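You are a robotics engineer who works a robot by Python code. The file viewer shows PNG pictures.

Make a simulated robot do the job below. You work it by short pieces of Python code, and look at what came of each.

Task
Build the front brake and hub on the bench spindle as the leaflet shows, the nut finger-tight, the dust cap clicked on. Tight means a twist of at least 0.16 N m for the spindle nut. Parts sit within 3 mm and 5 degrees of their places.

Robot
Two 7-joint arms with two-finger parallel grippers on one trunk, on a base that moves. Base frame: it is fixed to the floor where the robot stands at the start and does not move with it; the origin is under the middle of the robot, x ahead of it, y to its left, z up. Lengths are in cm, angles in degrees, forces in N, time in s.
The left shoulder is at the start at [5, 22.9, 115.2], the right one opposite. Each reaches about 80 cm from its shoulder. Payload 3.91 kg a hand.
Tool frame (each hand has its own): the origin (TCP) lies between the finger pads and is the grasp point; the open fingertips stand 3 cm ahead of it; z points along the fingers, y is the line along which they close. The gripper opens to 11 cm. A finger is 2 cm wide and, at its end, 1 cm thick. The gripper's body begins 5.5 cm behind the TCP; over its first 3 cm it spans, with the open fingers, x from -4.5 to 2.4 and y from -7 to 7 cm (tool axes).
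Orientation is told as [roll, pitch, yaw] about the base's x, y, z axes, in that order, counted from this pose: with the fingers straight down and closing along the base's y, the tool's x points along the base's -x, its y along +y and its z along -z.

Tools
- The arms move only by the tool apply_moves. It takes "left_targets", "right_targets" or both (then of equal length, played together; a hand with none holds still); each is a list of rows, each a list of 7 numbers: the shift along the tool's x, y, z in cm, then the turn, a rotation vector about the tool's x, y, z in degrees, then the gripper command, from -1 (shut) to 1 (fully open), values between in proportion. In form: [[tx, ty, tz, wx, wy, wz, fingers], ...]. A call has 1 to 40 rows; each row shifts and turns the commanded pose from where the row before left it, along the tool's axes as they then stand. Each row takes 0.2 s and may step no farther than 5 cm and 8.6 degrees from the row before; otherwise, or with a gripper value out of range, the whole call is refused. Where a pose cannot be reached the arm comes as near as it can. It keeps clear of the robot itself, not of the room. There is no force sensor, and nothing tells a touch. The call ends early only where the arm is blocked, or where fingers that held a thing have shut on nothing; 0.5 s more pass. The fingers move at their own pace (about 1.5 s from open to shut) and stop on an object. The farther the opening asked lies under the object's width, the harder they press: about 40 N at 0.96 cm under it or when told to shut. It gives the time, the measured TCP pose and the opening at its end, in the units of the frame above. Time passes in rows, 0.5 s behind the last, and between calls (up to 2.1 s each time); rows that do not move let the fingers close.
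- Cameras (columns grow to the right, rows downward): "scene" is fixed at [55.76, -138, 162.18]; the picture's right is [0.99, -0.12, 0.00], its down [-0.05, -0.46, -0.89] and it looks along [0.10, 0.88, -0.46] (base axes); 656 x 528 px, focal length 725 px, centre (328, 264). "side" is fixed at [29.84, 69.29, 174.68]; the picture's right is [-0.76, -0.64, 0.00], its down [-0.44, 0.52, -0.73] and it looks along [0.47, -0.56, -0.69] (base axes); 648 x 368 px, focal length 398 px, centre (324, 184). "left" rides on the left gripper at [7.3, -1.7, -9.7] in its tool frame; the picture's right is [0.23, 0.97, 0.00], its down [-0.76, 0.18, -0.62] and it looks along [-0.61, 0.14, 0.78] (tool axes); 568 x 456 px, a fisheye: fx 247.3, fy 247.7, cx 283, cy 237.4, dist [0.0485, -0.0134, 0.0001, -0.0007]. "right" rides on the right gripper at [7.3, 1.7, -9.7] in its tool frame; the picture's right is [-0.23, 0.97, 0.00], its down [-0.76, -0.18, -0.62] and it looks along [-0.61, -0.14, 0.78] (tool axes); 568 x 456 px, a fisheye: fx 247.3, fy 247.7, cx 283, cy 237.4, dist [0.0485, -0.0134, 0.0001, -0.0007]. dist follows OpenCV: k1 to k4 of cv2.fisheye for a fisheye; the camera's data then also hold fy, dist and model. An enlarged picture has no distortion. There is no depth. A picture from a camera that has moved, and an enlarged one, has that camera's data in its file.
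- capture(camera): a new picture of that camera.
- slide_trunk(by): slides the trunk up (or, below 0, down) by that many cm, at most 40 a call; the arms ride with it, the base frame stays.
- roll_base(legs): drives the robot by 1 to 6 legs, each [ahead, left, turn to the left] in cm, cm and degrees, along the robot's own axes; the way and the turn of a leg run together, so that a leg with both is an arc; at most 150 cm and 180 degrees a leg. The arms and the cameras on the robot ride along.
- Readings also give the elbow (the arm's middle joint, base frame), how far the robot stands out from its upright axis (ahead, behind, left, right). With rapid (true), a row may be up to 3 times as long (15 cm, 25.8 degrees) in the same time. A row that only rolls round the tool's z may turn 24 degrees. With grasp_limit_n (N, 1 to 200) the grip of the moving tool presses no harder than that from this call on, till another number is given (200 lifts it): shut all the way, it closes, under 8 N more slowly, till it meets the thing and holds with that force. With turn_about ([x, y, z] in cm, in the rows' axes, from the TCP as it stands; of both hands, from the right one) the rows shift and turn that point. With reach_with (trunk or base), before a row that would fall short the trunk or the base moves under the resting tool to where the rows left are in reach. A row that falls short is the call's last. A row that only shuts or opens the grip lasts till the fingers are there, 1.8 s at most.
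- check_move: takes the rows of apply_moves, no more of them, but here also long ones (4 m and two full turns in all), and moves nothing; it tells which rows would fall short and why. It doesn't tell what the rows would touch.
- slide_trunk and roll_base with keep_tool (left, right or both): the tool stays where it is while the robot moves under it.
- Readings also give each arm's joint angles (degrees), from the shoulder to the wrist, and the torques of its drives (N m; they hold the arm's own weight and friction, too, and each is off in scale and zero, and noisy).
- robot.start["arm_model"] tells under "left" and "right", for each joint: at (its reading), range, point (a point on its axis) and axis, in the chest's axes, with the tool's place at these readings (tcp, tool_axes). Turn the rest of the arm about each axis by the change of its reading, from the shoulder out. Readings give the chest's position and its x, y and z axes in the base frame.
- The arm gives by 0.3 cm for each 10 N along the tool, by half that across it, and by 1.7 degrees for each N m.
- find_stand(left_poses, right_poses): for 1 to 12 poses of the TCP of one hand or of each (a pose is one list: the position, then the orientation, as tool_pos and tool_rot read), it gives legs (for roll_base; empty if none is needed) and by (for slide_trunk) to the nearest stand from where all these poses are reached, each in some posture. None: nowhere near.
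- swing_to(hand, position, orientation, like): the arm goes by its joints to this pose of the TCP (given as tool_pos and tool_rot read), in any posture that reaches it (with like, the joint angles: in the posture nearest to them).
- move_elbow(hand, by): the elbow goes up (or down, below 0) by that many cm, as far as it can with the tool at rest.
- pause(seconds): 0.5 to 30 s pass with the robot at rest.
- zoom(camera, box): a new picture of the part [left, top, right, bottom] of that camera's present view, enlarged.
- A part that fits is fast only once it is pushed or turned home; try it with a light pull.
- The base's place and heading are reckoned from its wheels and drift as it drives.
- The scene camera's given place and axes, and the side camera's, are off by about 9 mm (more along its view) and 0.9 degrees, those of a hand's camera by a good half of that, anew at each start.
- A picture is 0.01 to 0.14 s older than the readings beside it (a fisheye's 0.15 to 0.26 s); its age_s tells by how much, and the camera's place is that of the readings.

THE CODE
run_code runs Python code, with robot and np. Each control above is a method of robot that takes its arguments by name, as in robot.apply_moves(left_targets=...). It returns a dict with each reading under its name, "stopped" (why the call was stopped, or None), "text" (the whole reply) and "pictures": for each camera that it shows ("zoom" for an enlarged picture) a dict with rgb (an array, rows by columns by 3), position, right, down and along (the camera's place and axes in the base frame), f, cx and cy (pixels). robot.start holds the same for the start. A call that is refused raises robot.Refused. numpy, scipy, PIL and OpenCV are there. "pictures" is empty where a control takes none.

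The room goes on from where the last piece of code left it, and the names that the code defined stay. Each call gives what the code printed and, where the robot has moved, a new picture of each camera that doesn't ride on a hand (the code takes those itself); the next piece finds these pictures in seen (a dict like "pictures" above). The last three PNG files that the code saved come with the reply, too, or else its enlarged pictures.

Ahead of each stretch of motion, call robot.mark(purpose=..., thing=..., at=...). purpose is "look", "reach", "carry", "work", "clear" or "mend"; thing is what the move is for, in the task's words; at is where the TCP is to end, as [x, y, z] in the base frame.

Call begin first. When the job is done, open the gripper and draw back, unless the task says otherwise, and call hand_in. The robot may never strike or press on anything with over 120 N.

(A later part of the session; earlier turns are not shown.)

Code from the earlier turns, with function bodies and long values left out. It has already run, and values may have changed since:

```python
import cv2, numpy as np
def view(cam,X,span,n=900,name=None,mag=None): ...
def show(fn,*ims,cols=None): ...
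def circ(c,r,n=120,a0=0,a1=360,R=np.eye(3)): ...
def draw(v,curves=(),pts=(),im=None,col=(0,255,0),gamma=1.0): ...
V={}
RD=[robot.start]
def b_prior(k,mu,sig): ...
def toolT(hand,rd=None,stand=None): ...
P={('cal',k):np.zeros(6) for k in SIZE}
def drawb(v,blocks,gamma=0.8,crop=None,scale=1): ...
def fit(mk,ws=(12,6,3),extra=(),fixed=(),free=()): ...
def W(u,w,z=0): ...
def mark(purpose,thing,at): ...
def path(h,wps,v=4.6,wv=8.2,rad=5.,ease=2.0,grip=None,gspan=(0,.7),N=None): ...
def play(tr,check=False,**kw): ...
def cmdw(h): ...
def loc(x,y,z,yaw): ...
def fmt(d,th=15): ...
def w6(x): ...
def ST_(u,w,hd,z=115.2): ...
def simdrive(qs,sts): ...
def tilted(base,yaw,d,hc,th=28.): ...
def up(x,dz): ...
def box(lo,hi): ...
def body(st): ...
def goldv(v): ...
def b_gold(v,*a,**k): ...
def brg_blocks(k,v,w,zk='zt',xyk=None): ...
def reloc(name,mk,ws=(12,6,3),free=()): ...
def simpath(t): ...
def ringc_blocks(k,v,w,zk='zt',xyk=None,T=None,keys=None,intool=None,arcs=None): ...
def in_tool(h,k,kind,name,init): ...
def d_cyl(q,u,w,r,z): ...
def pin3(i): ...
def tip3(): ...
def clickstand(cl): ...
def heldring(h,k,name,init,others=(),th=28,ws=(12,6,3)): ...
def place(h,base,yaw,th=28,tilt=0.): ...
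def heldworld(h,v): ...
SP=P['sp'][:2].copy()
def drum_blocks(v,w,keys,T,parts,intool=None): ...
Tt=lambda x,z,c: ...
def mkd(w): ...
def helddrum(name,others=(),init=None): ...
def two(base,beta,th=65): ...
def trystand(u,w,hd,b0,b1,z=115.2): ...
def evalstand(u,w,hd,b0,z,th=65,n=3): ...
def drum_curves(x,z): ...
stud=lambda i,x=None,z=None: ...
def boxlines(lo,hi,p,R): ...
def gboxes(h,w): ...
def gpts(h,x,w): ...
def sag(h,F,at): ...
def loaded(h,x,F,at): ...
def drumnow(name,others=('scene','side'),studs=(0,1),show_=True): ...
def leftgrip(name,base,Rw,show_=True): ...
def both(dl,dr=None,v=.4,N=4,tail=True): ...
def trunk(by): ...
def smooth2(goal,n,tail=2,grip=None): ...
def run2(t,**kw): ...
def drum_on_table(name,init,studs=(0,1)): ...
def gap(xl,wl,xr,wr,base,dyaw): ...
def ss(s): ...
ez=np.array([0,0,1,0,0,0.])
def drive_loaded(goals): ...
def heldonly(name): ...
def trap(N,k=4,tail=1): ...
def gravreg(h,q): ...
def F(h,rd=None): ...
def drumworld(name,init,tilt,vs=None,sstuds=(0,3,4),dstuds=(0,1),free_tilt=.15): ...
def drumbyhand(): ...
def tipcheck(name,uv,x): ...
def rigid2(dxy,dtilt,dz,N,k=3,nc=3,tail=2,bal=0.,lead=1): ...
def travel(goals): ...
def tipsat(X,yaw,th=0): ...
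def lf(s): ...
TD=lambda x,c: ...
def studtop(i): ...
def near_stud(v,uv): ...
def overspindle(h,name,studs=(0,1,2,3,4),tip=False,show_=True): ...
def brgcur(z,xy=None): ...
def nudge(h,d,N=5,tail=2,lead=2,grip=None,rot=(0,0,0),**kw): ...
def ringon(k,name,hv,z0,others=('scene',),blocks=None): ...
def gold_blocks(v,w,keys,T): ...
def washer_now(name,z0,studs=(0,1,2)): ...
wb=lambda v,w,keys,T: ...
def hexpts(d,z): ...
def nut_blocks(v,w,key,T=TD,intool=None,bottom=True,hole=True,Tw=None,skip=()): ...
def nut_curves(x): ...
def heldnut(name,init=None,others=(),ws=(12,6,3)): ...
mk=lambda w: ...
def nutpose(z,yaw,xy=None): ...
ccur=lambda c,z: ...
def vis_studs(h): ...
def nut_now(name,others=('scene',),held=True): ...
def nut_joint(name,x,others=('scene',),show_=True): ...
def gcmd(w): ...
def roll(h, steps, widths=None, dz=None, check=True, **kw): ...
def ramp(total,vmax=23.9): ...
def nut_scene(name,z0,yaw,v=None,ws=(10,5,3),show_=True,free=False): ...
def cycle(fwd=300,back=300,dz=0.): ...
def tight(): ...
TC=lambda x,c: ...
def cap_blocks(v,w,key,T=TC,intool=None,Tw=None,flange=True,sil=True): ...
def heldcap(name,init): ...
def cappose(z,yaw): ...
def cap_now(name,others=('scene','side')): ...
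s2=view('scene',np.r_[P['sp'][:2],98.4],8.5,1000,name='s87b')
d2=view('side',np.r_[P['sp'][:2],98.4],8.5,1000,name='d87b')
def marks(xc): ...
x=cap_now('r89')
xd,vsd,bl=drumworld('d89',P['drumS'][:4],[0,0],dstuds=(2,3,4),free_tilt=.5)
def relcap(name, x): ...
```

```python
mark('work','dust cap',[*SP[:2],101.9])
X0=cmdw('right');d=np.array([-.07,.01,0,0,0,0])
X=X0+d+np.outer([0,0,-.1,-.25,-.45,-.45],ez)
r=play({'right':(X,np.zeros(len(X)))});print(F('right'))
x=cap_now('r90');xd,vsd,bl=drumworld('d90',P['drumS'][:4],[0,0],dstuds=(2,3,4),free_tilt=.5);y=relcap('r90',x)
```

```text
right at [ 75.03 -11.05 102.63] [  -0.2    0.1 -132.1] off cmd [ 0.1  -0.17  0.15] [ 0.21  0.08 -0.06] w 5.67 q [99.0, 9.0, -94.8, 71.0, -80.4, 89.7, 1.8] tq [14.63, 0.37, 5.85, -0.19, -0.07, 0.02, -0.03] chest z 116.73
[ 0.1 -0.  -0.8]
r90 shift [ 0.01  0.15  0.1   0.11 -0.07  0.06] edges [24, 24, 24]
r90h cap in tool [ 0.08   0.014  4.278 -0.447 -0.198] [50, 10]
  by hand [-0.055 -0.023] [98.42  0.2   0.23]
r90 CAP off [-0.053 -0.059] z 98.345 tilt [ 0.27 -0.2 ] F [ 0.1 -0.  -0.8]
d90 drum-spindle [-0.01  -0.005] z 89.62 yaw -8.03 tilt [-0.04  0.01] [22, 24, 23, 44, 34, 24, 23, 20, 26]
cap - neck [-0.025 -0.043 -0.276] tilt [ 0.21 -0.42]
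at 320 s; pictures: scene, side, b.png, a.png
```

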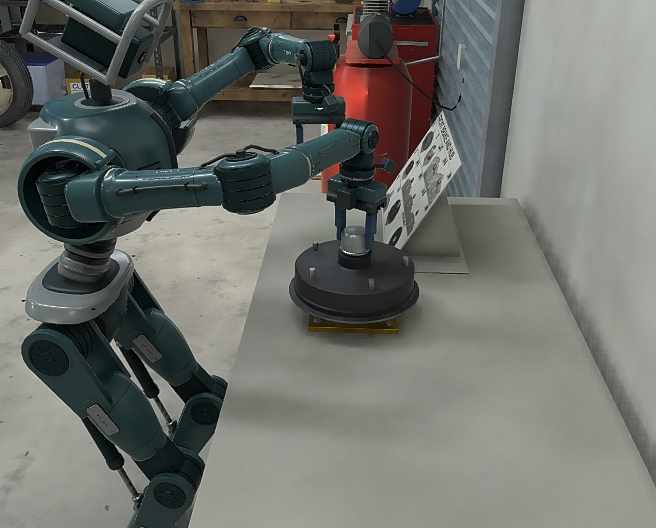

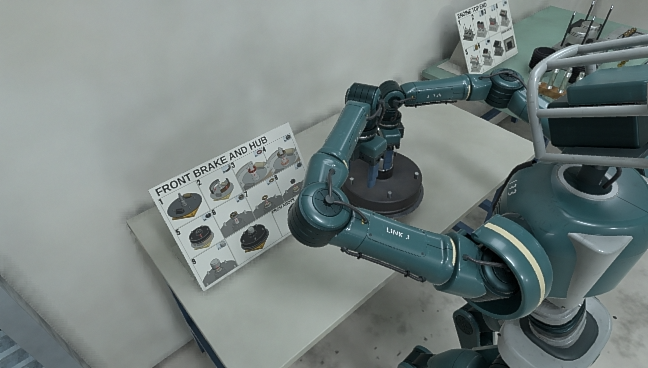

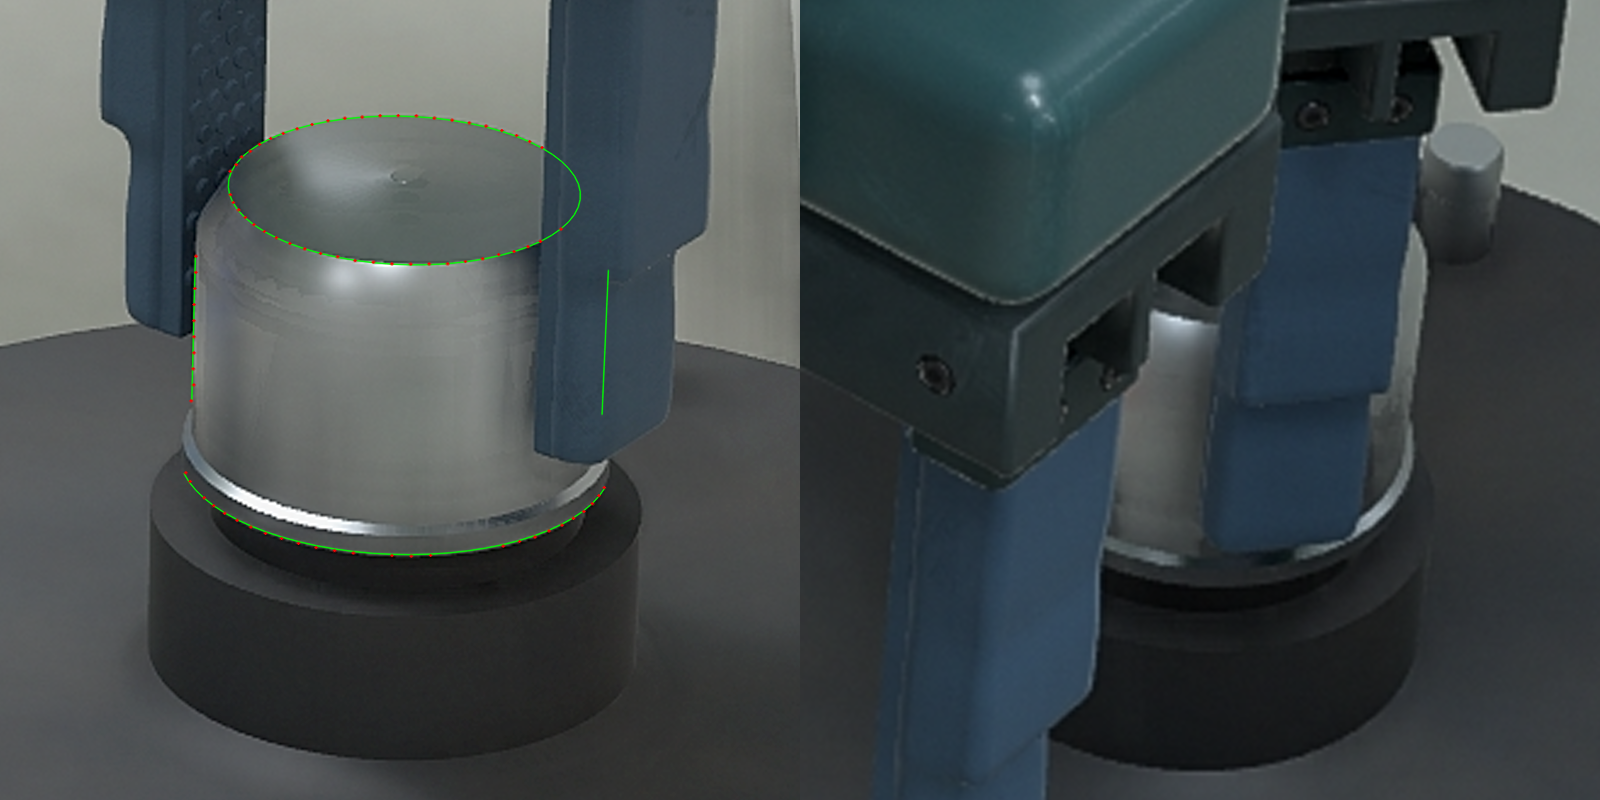

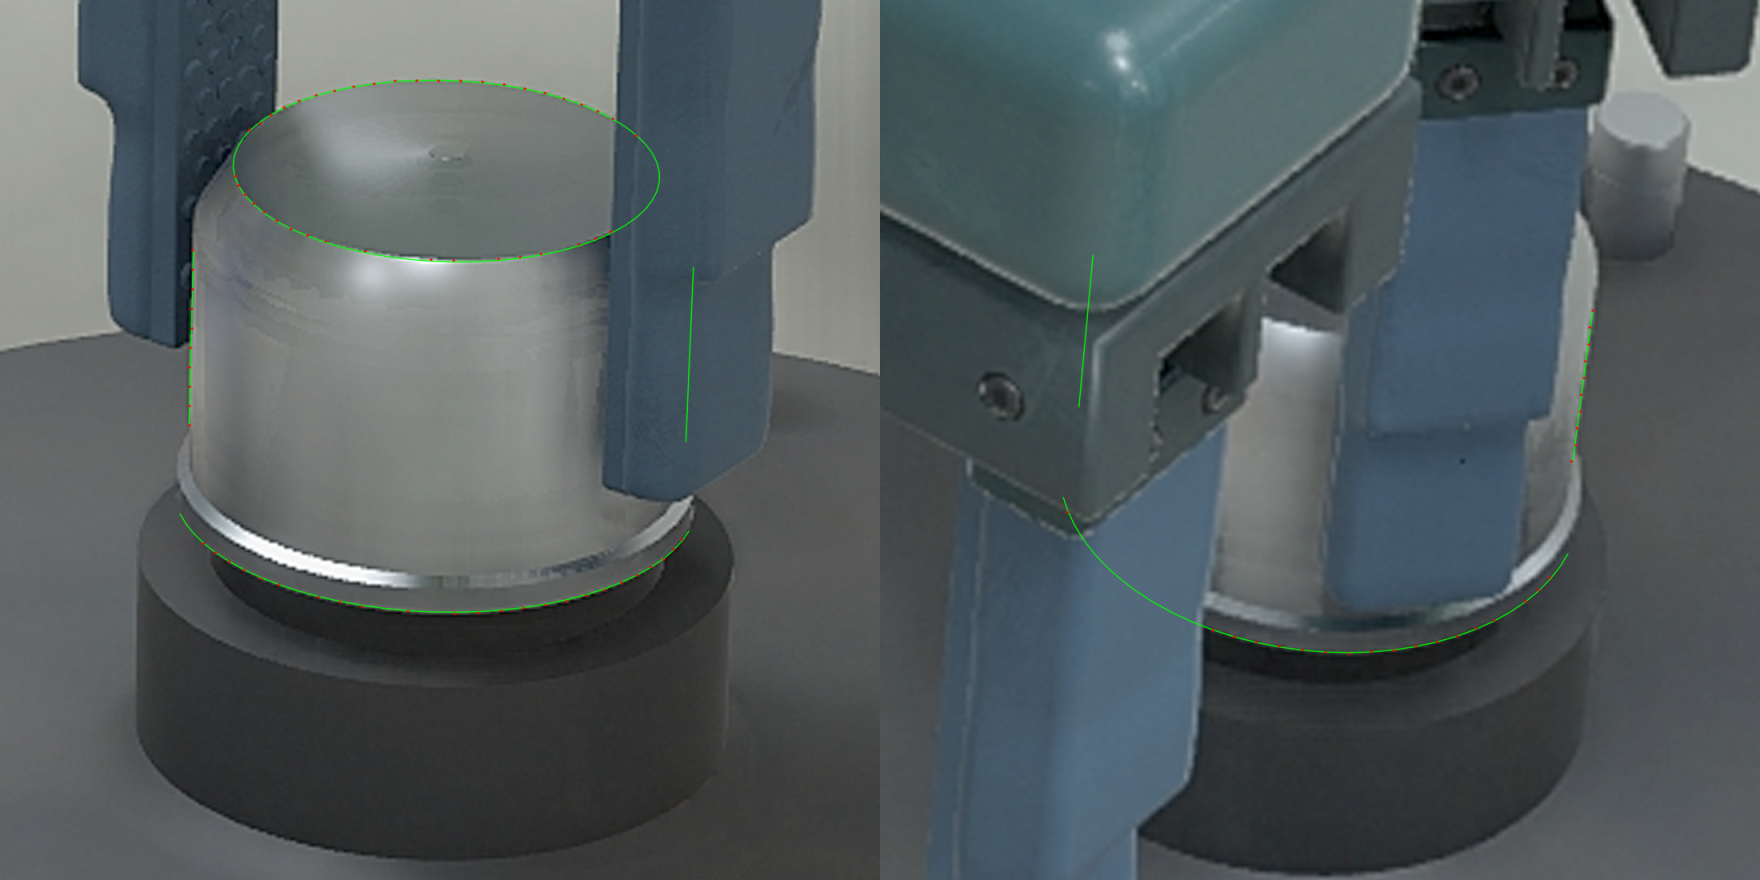

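```python
r=nudge('right',[.07,.08,-2.25],N=8,lead=6,tail=1)
x=cap_now('r91');xd,vsd,bl=drumworld('d91',P['drumS'][:4],[0,0],dstuds=(2,3,4),free_tilt=.5);y=relcap('r91',x)
```

```text
right at [ 75.01 -10.96 101.96] [   0.3    0.2 -132.3] off cmd [ 0.02 -0.16  1.73] [-0.05 -0.36 -0.26] w 5.67 q [98.2, 8.8, -95.1, 70.8, -81.2, 88.9, 1.9] tq [1.13, -2.05, -2.03, 1.51, 0.22, -0.8, 0.03] chest z 116.79
F [-2.  -3.8 28.6] 321.7
r91 shift [-0.14  0.06 -0.04  0.05  0.06  0.13] edges [23, 24, 24]
r91h cap in tool [-0.02  -0.039  4.337 -1.278  0.462] [49, 31]
  by hand [-0.13  -0.085] [97.53  0.92  0.57]
r91 CAP off [-0.032 -0.014] z 97.627 tilt [0.13 0.18] F [-2.  -3.8 28.6]
d91 drum-spindle [-0.013 -0.006] z 89.61 yaw -8.11 tilt [-0.09  0.15] [21, 24, 23, 44, 32, 24, 23, 13, 30]
cap - neck [ 0.003 -0.006 -0.989] tilt [0.01 0.17]
at 322 s; pictures: scene, side, b.png, a.png
```

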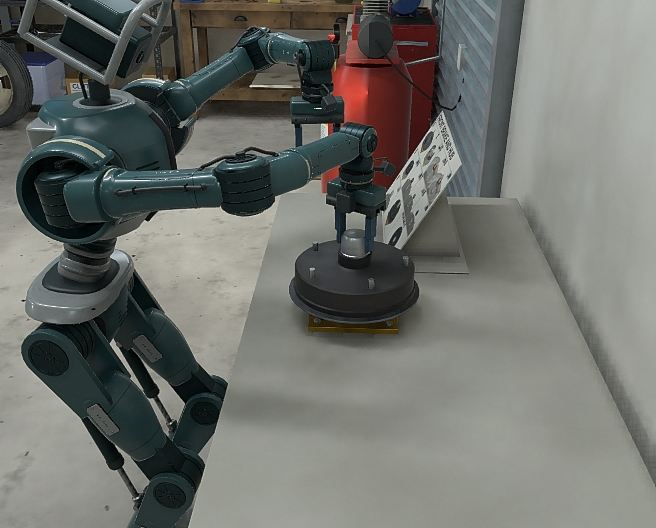

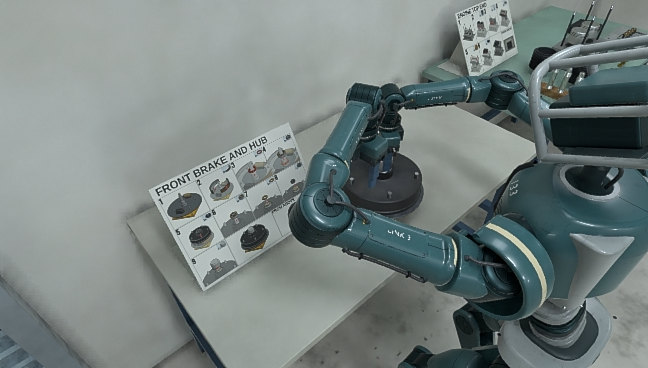

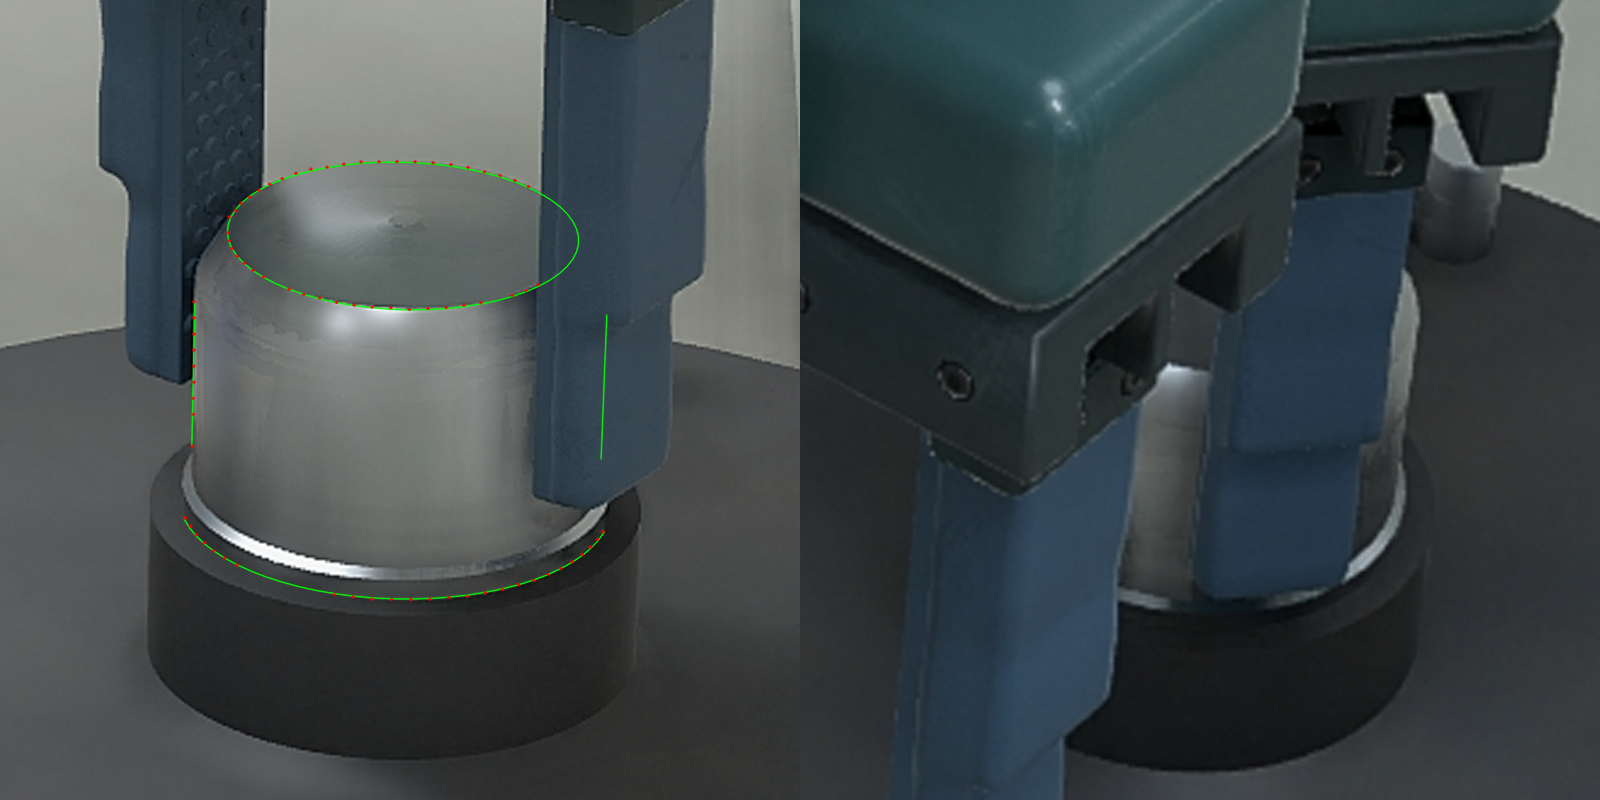

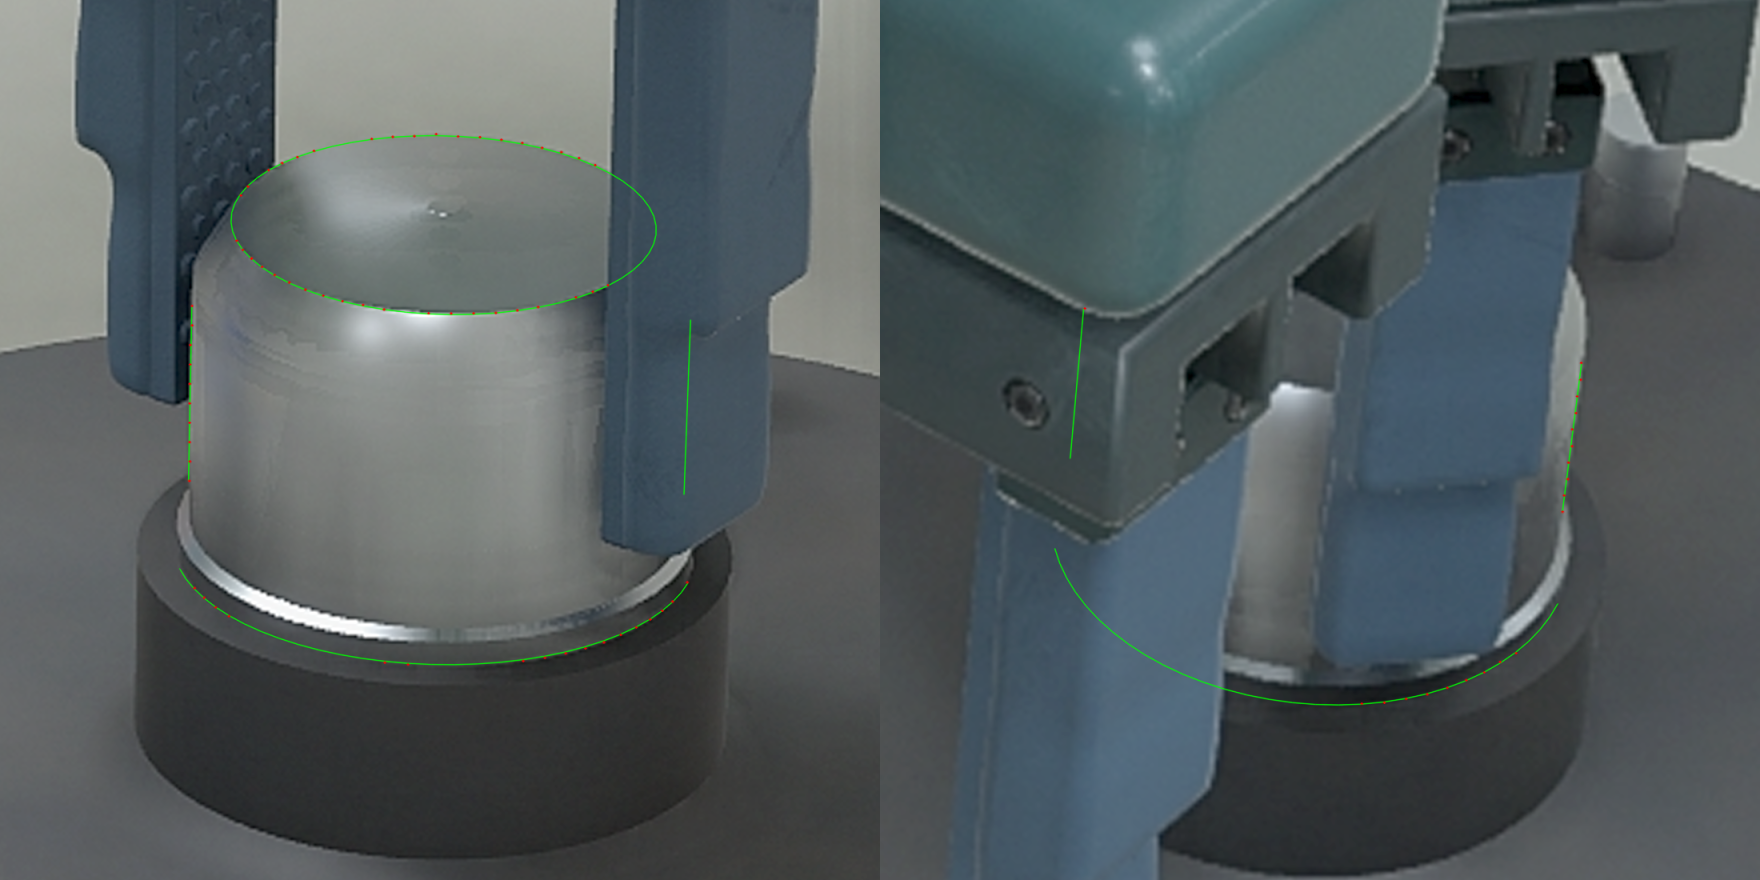

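```python
r=nudge('right',[-.05,-.06,1.87],N=6,lead=5,tail=2)
x=cap_now('r92');xd,vsd,bl=drumworld('d92',P['drumS'][:4],[0,0],dstuds=(2,3,4),free_tilt=.5);y=relcap('r92',x)
```

```text
right at [ 75.04 -10.95 101.96] [   0.1    0.3 -132.2] off cmd [ 0.09 -0.09 -0.14] [ 0.16 -0.28 -0.16] w 5.67 q [98.5, 9.0, -95.0, 71.6, -81.1, 89.0, 2.4] tq [18.38, -1.17, 9.06, -0.45, 0.55, 0.07, -0.09] chest z 116.82
F [  2.4  -2.3 -10. ] 323.4
r92 shift [ 0.01 -0.01 -0.1   0.03 -0.06  0.11] edges [23, 24, 24]
r92h cap in tool [-0.029 -0.038  4.325 -1.482  0.478] [48, 30]
  by hand [-0.13  -0.081] [97.54  1.04  0.67]
r92 CAP off [-0.102 -0.07 ] z 97.637 tilt [1.15 0.73] F [  2.4  -2.3 -10. ]
d92 drum-spindle [-0.015  0.001] z 89.62 yaw -8.12 tilt [0.02 0.14] [22, 24, 23, 42, 36, 22, 24, 14, 30]
cap - neck [-0.001 -0.007 -0.984] tilt [0.17 0.13]
at 323 s; pictures: scene, side, b.png, a.png
```

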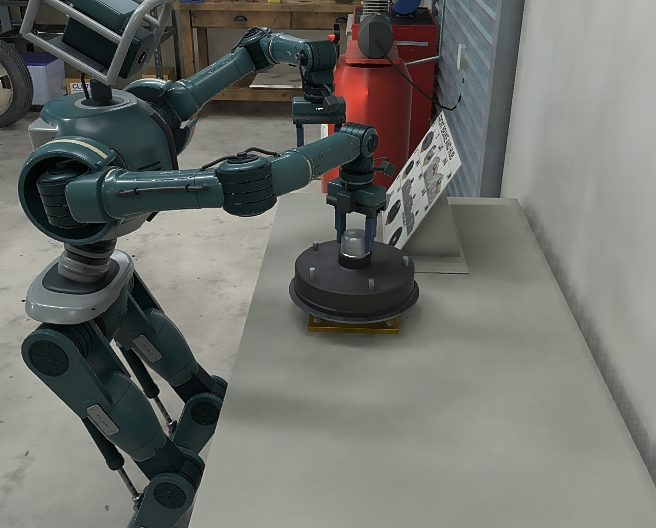

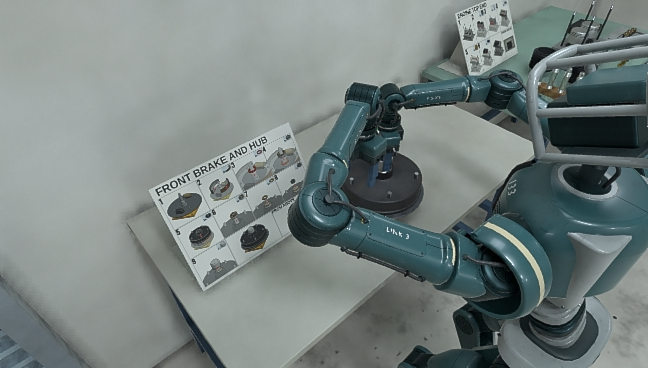

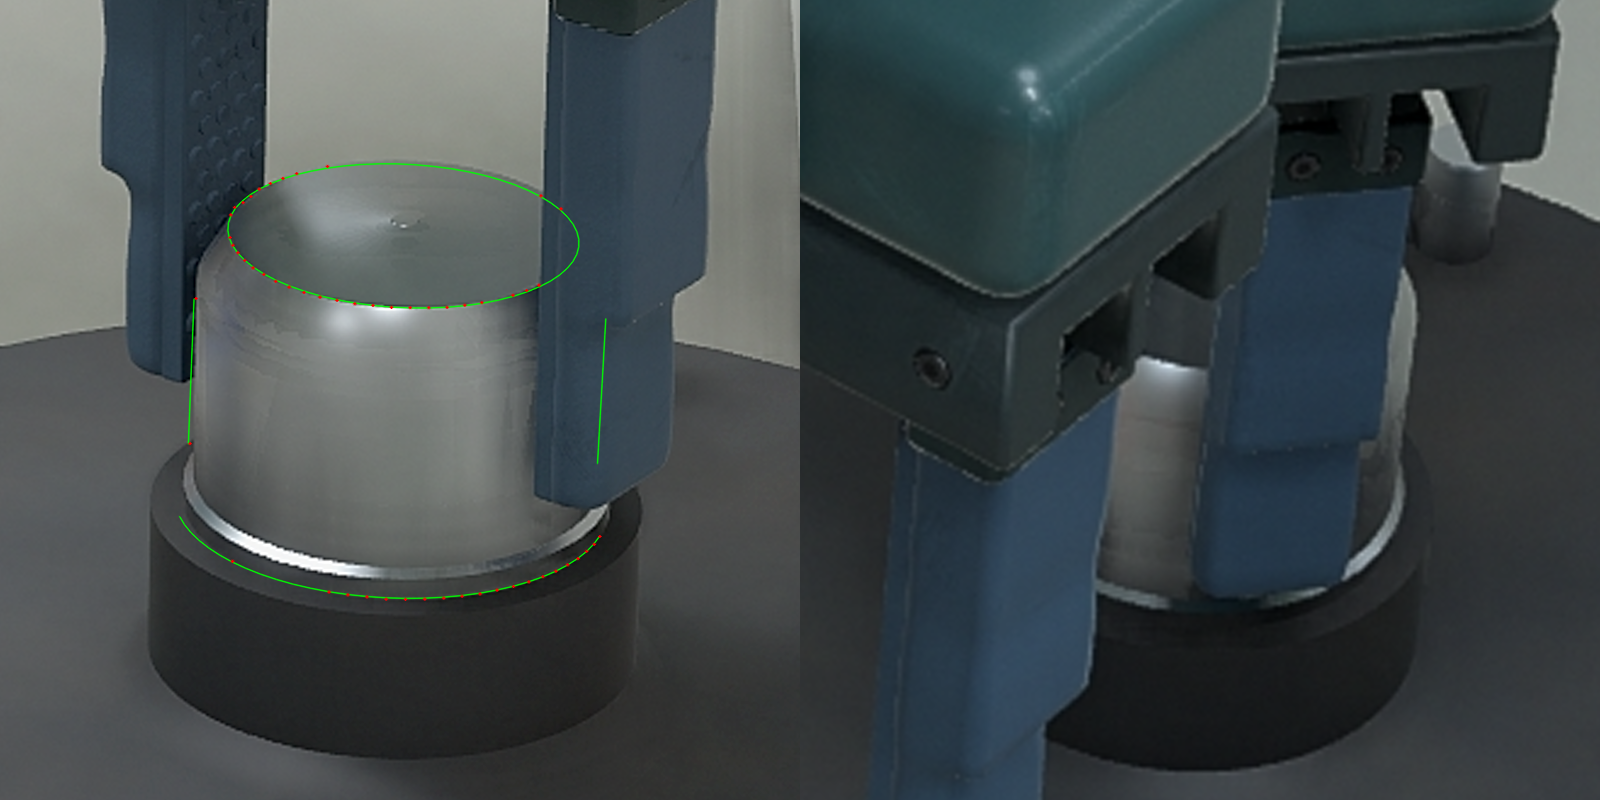

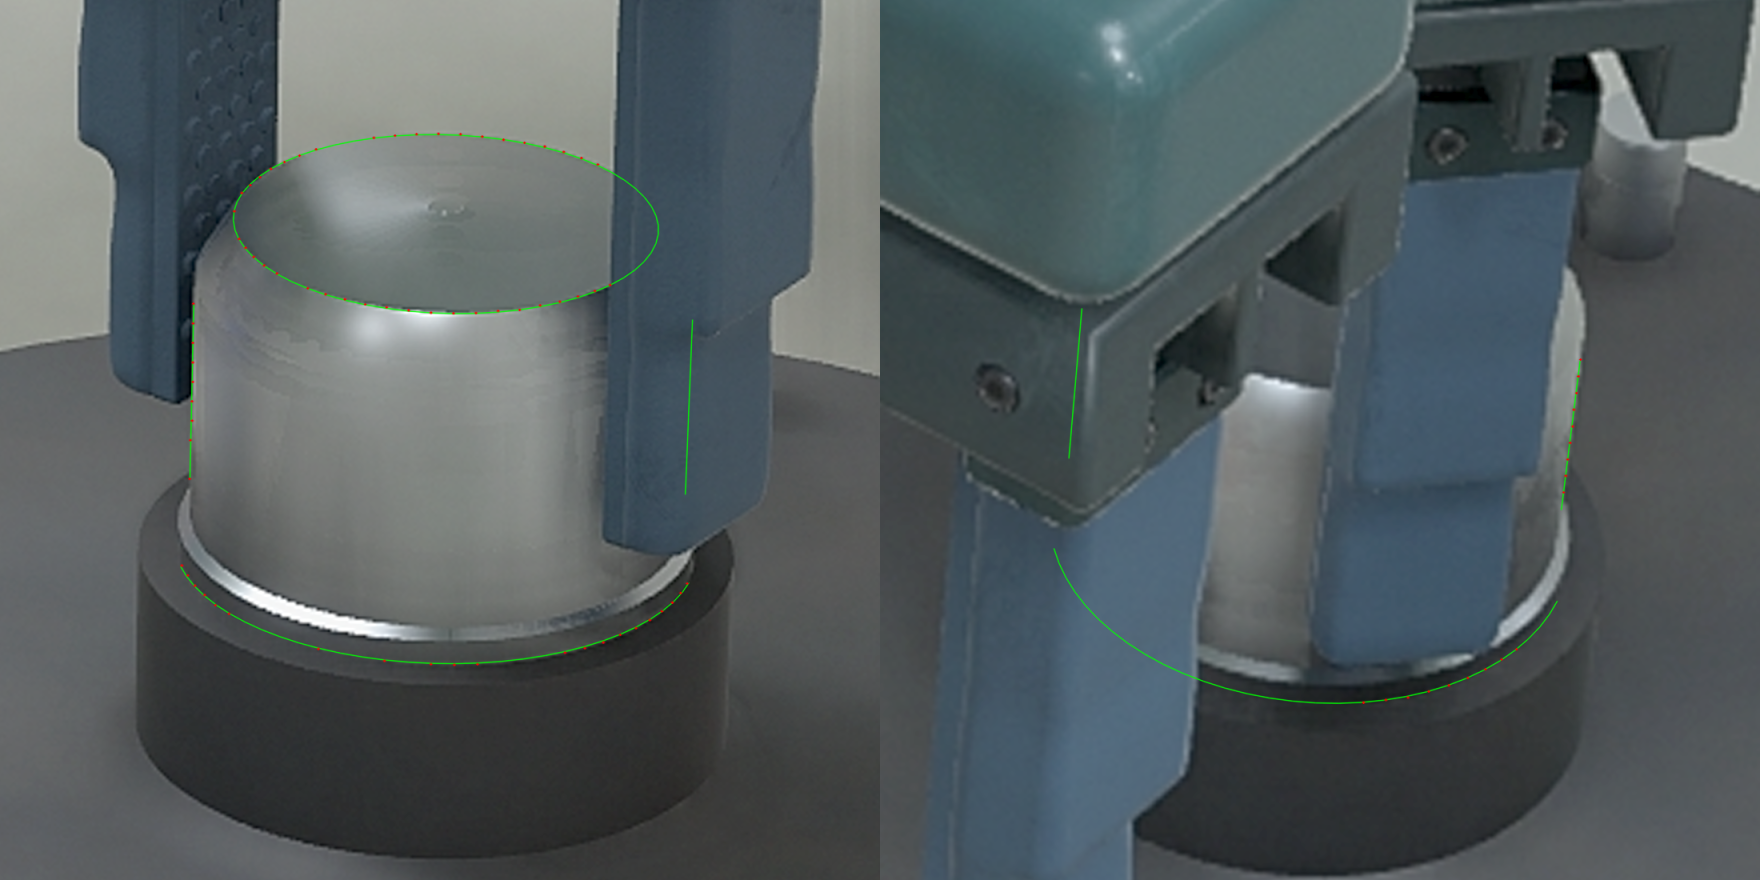

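```python
restR=w6(loc(38,-25,112,-125));X0=cmdw('right')
mark('clear','dust cap',restR[:3])
r=play({'right':(np.array([X0-ez*.2]),np.array([8.2]))})
t={'right':path('right',[up(X0,8),restR],rad=3)};simpath(t);assert play(t,check=True);r=play(t)
xd,vsd,bl=drumworld('d93',P['drumS'][:4],[0,0],dstuds=(2,3,4),free_tilt=.5);y=relcap('r93',y)
show('b.png',draw(vsd[0],[],[]),draw(view('side',W(14,38,97),52,1100,name='leaf93'),[],[]))
print(RD[-1]['left_grip_width'],RD[-1]['right_grip_width'],toolT('left')[0],toolT('right')[0])
```

```text
right at [ 74.81 -11.   102.16] [   0.1    0.3 -132.1] off cmd [-0.14 -0.14  0.26] [ 0.16 -0.28 -0.06] w 8.19 q [98.6, 9.0, -94.9, 71.5, -80.9, 89.2, 2.4] tq [14.14, -0.42, 5.46, -0.69, -0.05, 0.14, -0.05] chest z 116.74
right 12 rows q [111.  60. -88. 115. -71. 104.   3.] err 0.00 marg 11 {'spindle': 1.6, 'plate': 5.3}
arms apart 5.2
12 rows: every row is in reach
right at [ 56.56 -32.67 112.25] [   0.     0.3 -136.9] off cmd [-0.1  -0.22  0.25] [ 0.21 -0.22 -0.02] w 8.19 q [112.7, 60.2, -88.7, 115.4, -70.5, 103.5, 2.9] tq [9.27, -3.17, 5.16, -1.54, -0.01, 0.17, 0.0] chest z 116.74
d93 drum-spindle [-0.014  0.011] z 89.62 yaw -8.12 tilt [-0.03 -0.02] [21, 24, 23, 50, 33, 24, 24, 22, 31]
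cap - neck [ 0.006  0.006 -0.991] tilt [-0.01 -0.  ]
6.53 8.19 [ 69.487   9.56  113.26 ] [ 56.562 -32.667 112.25 ]
at 327 s; pictures: scene, side, a.png
```

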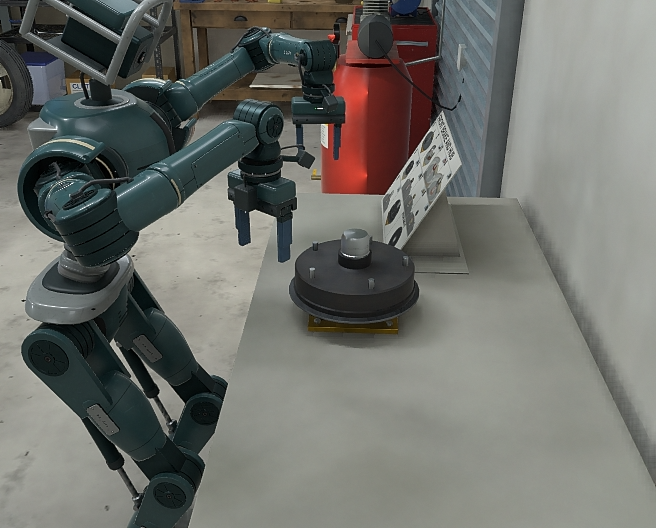

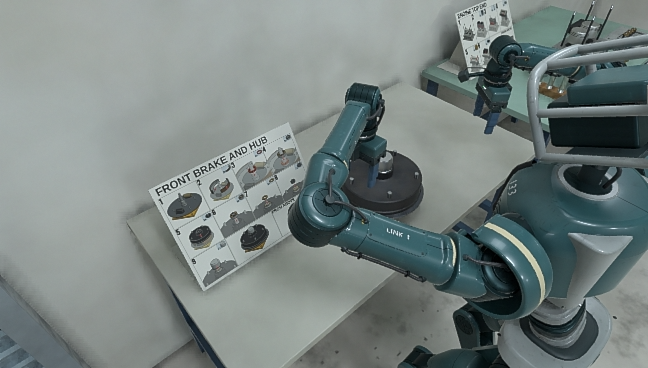

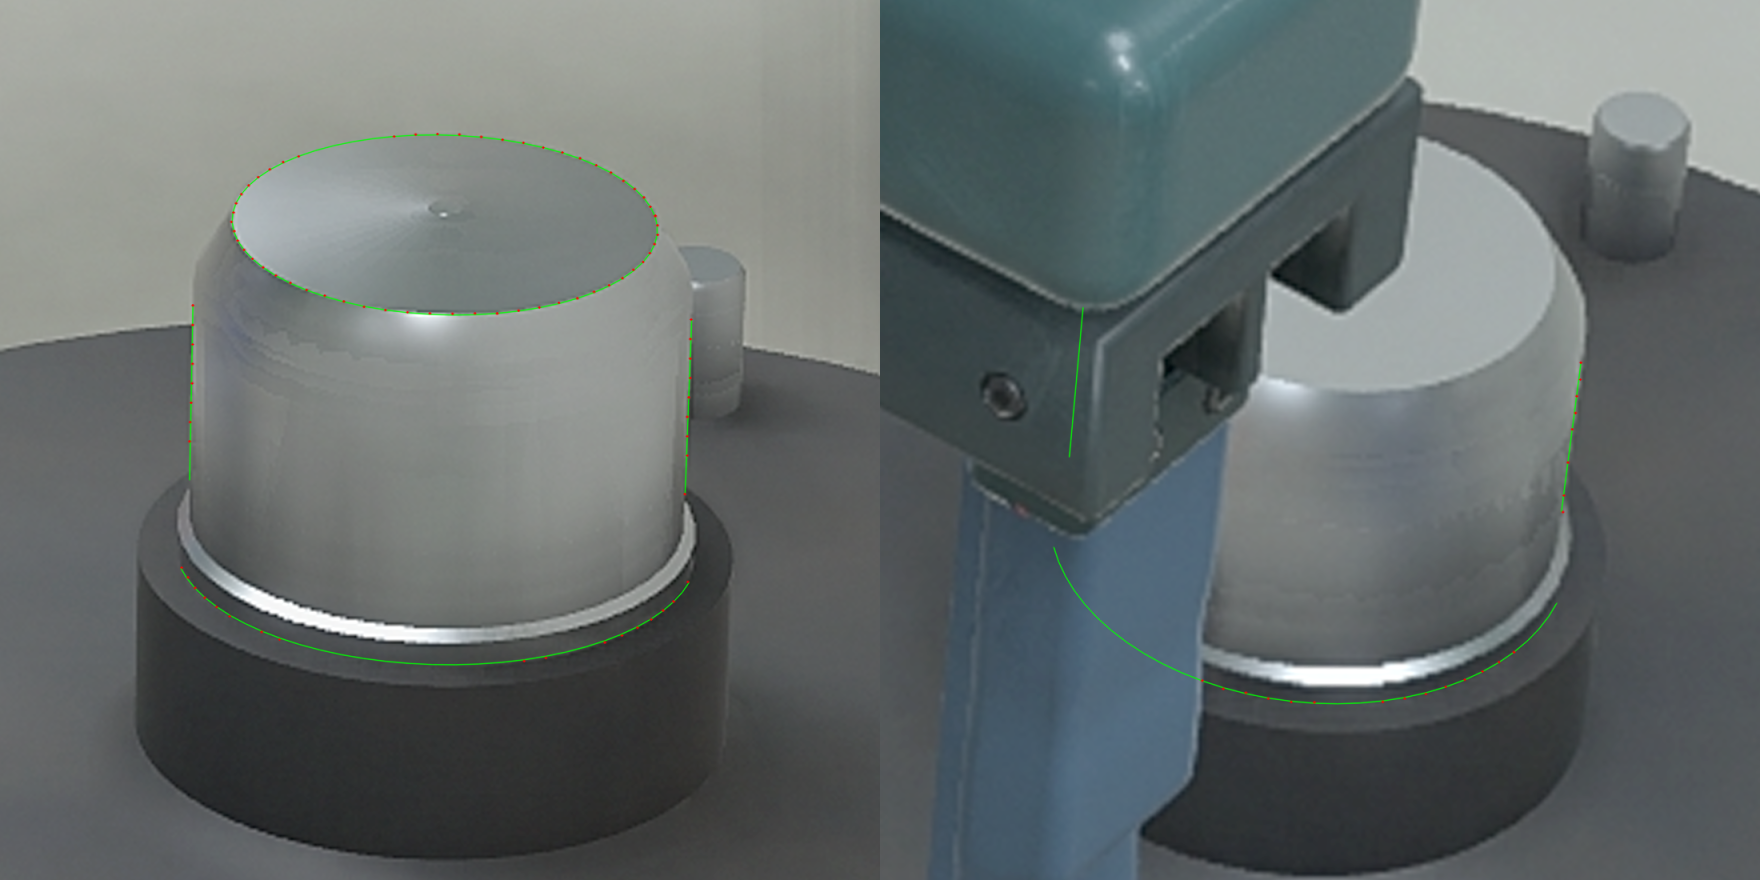

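Request:
hand_in()

```text
Handed in.
```

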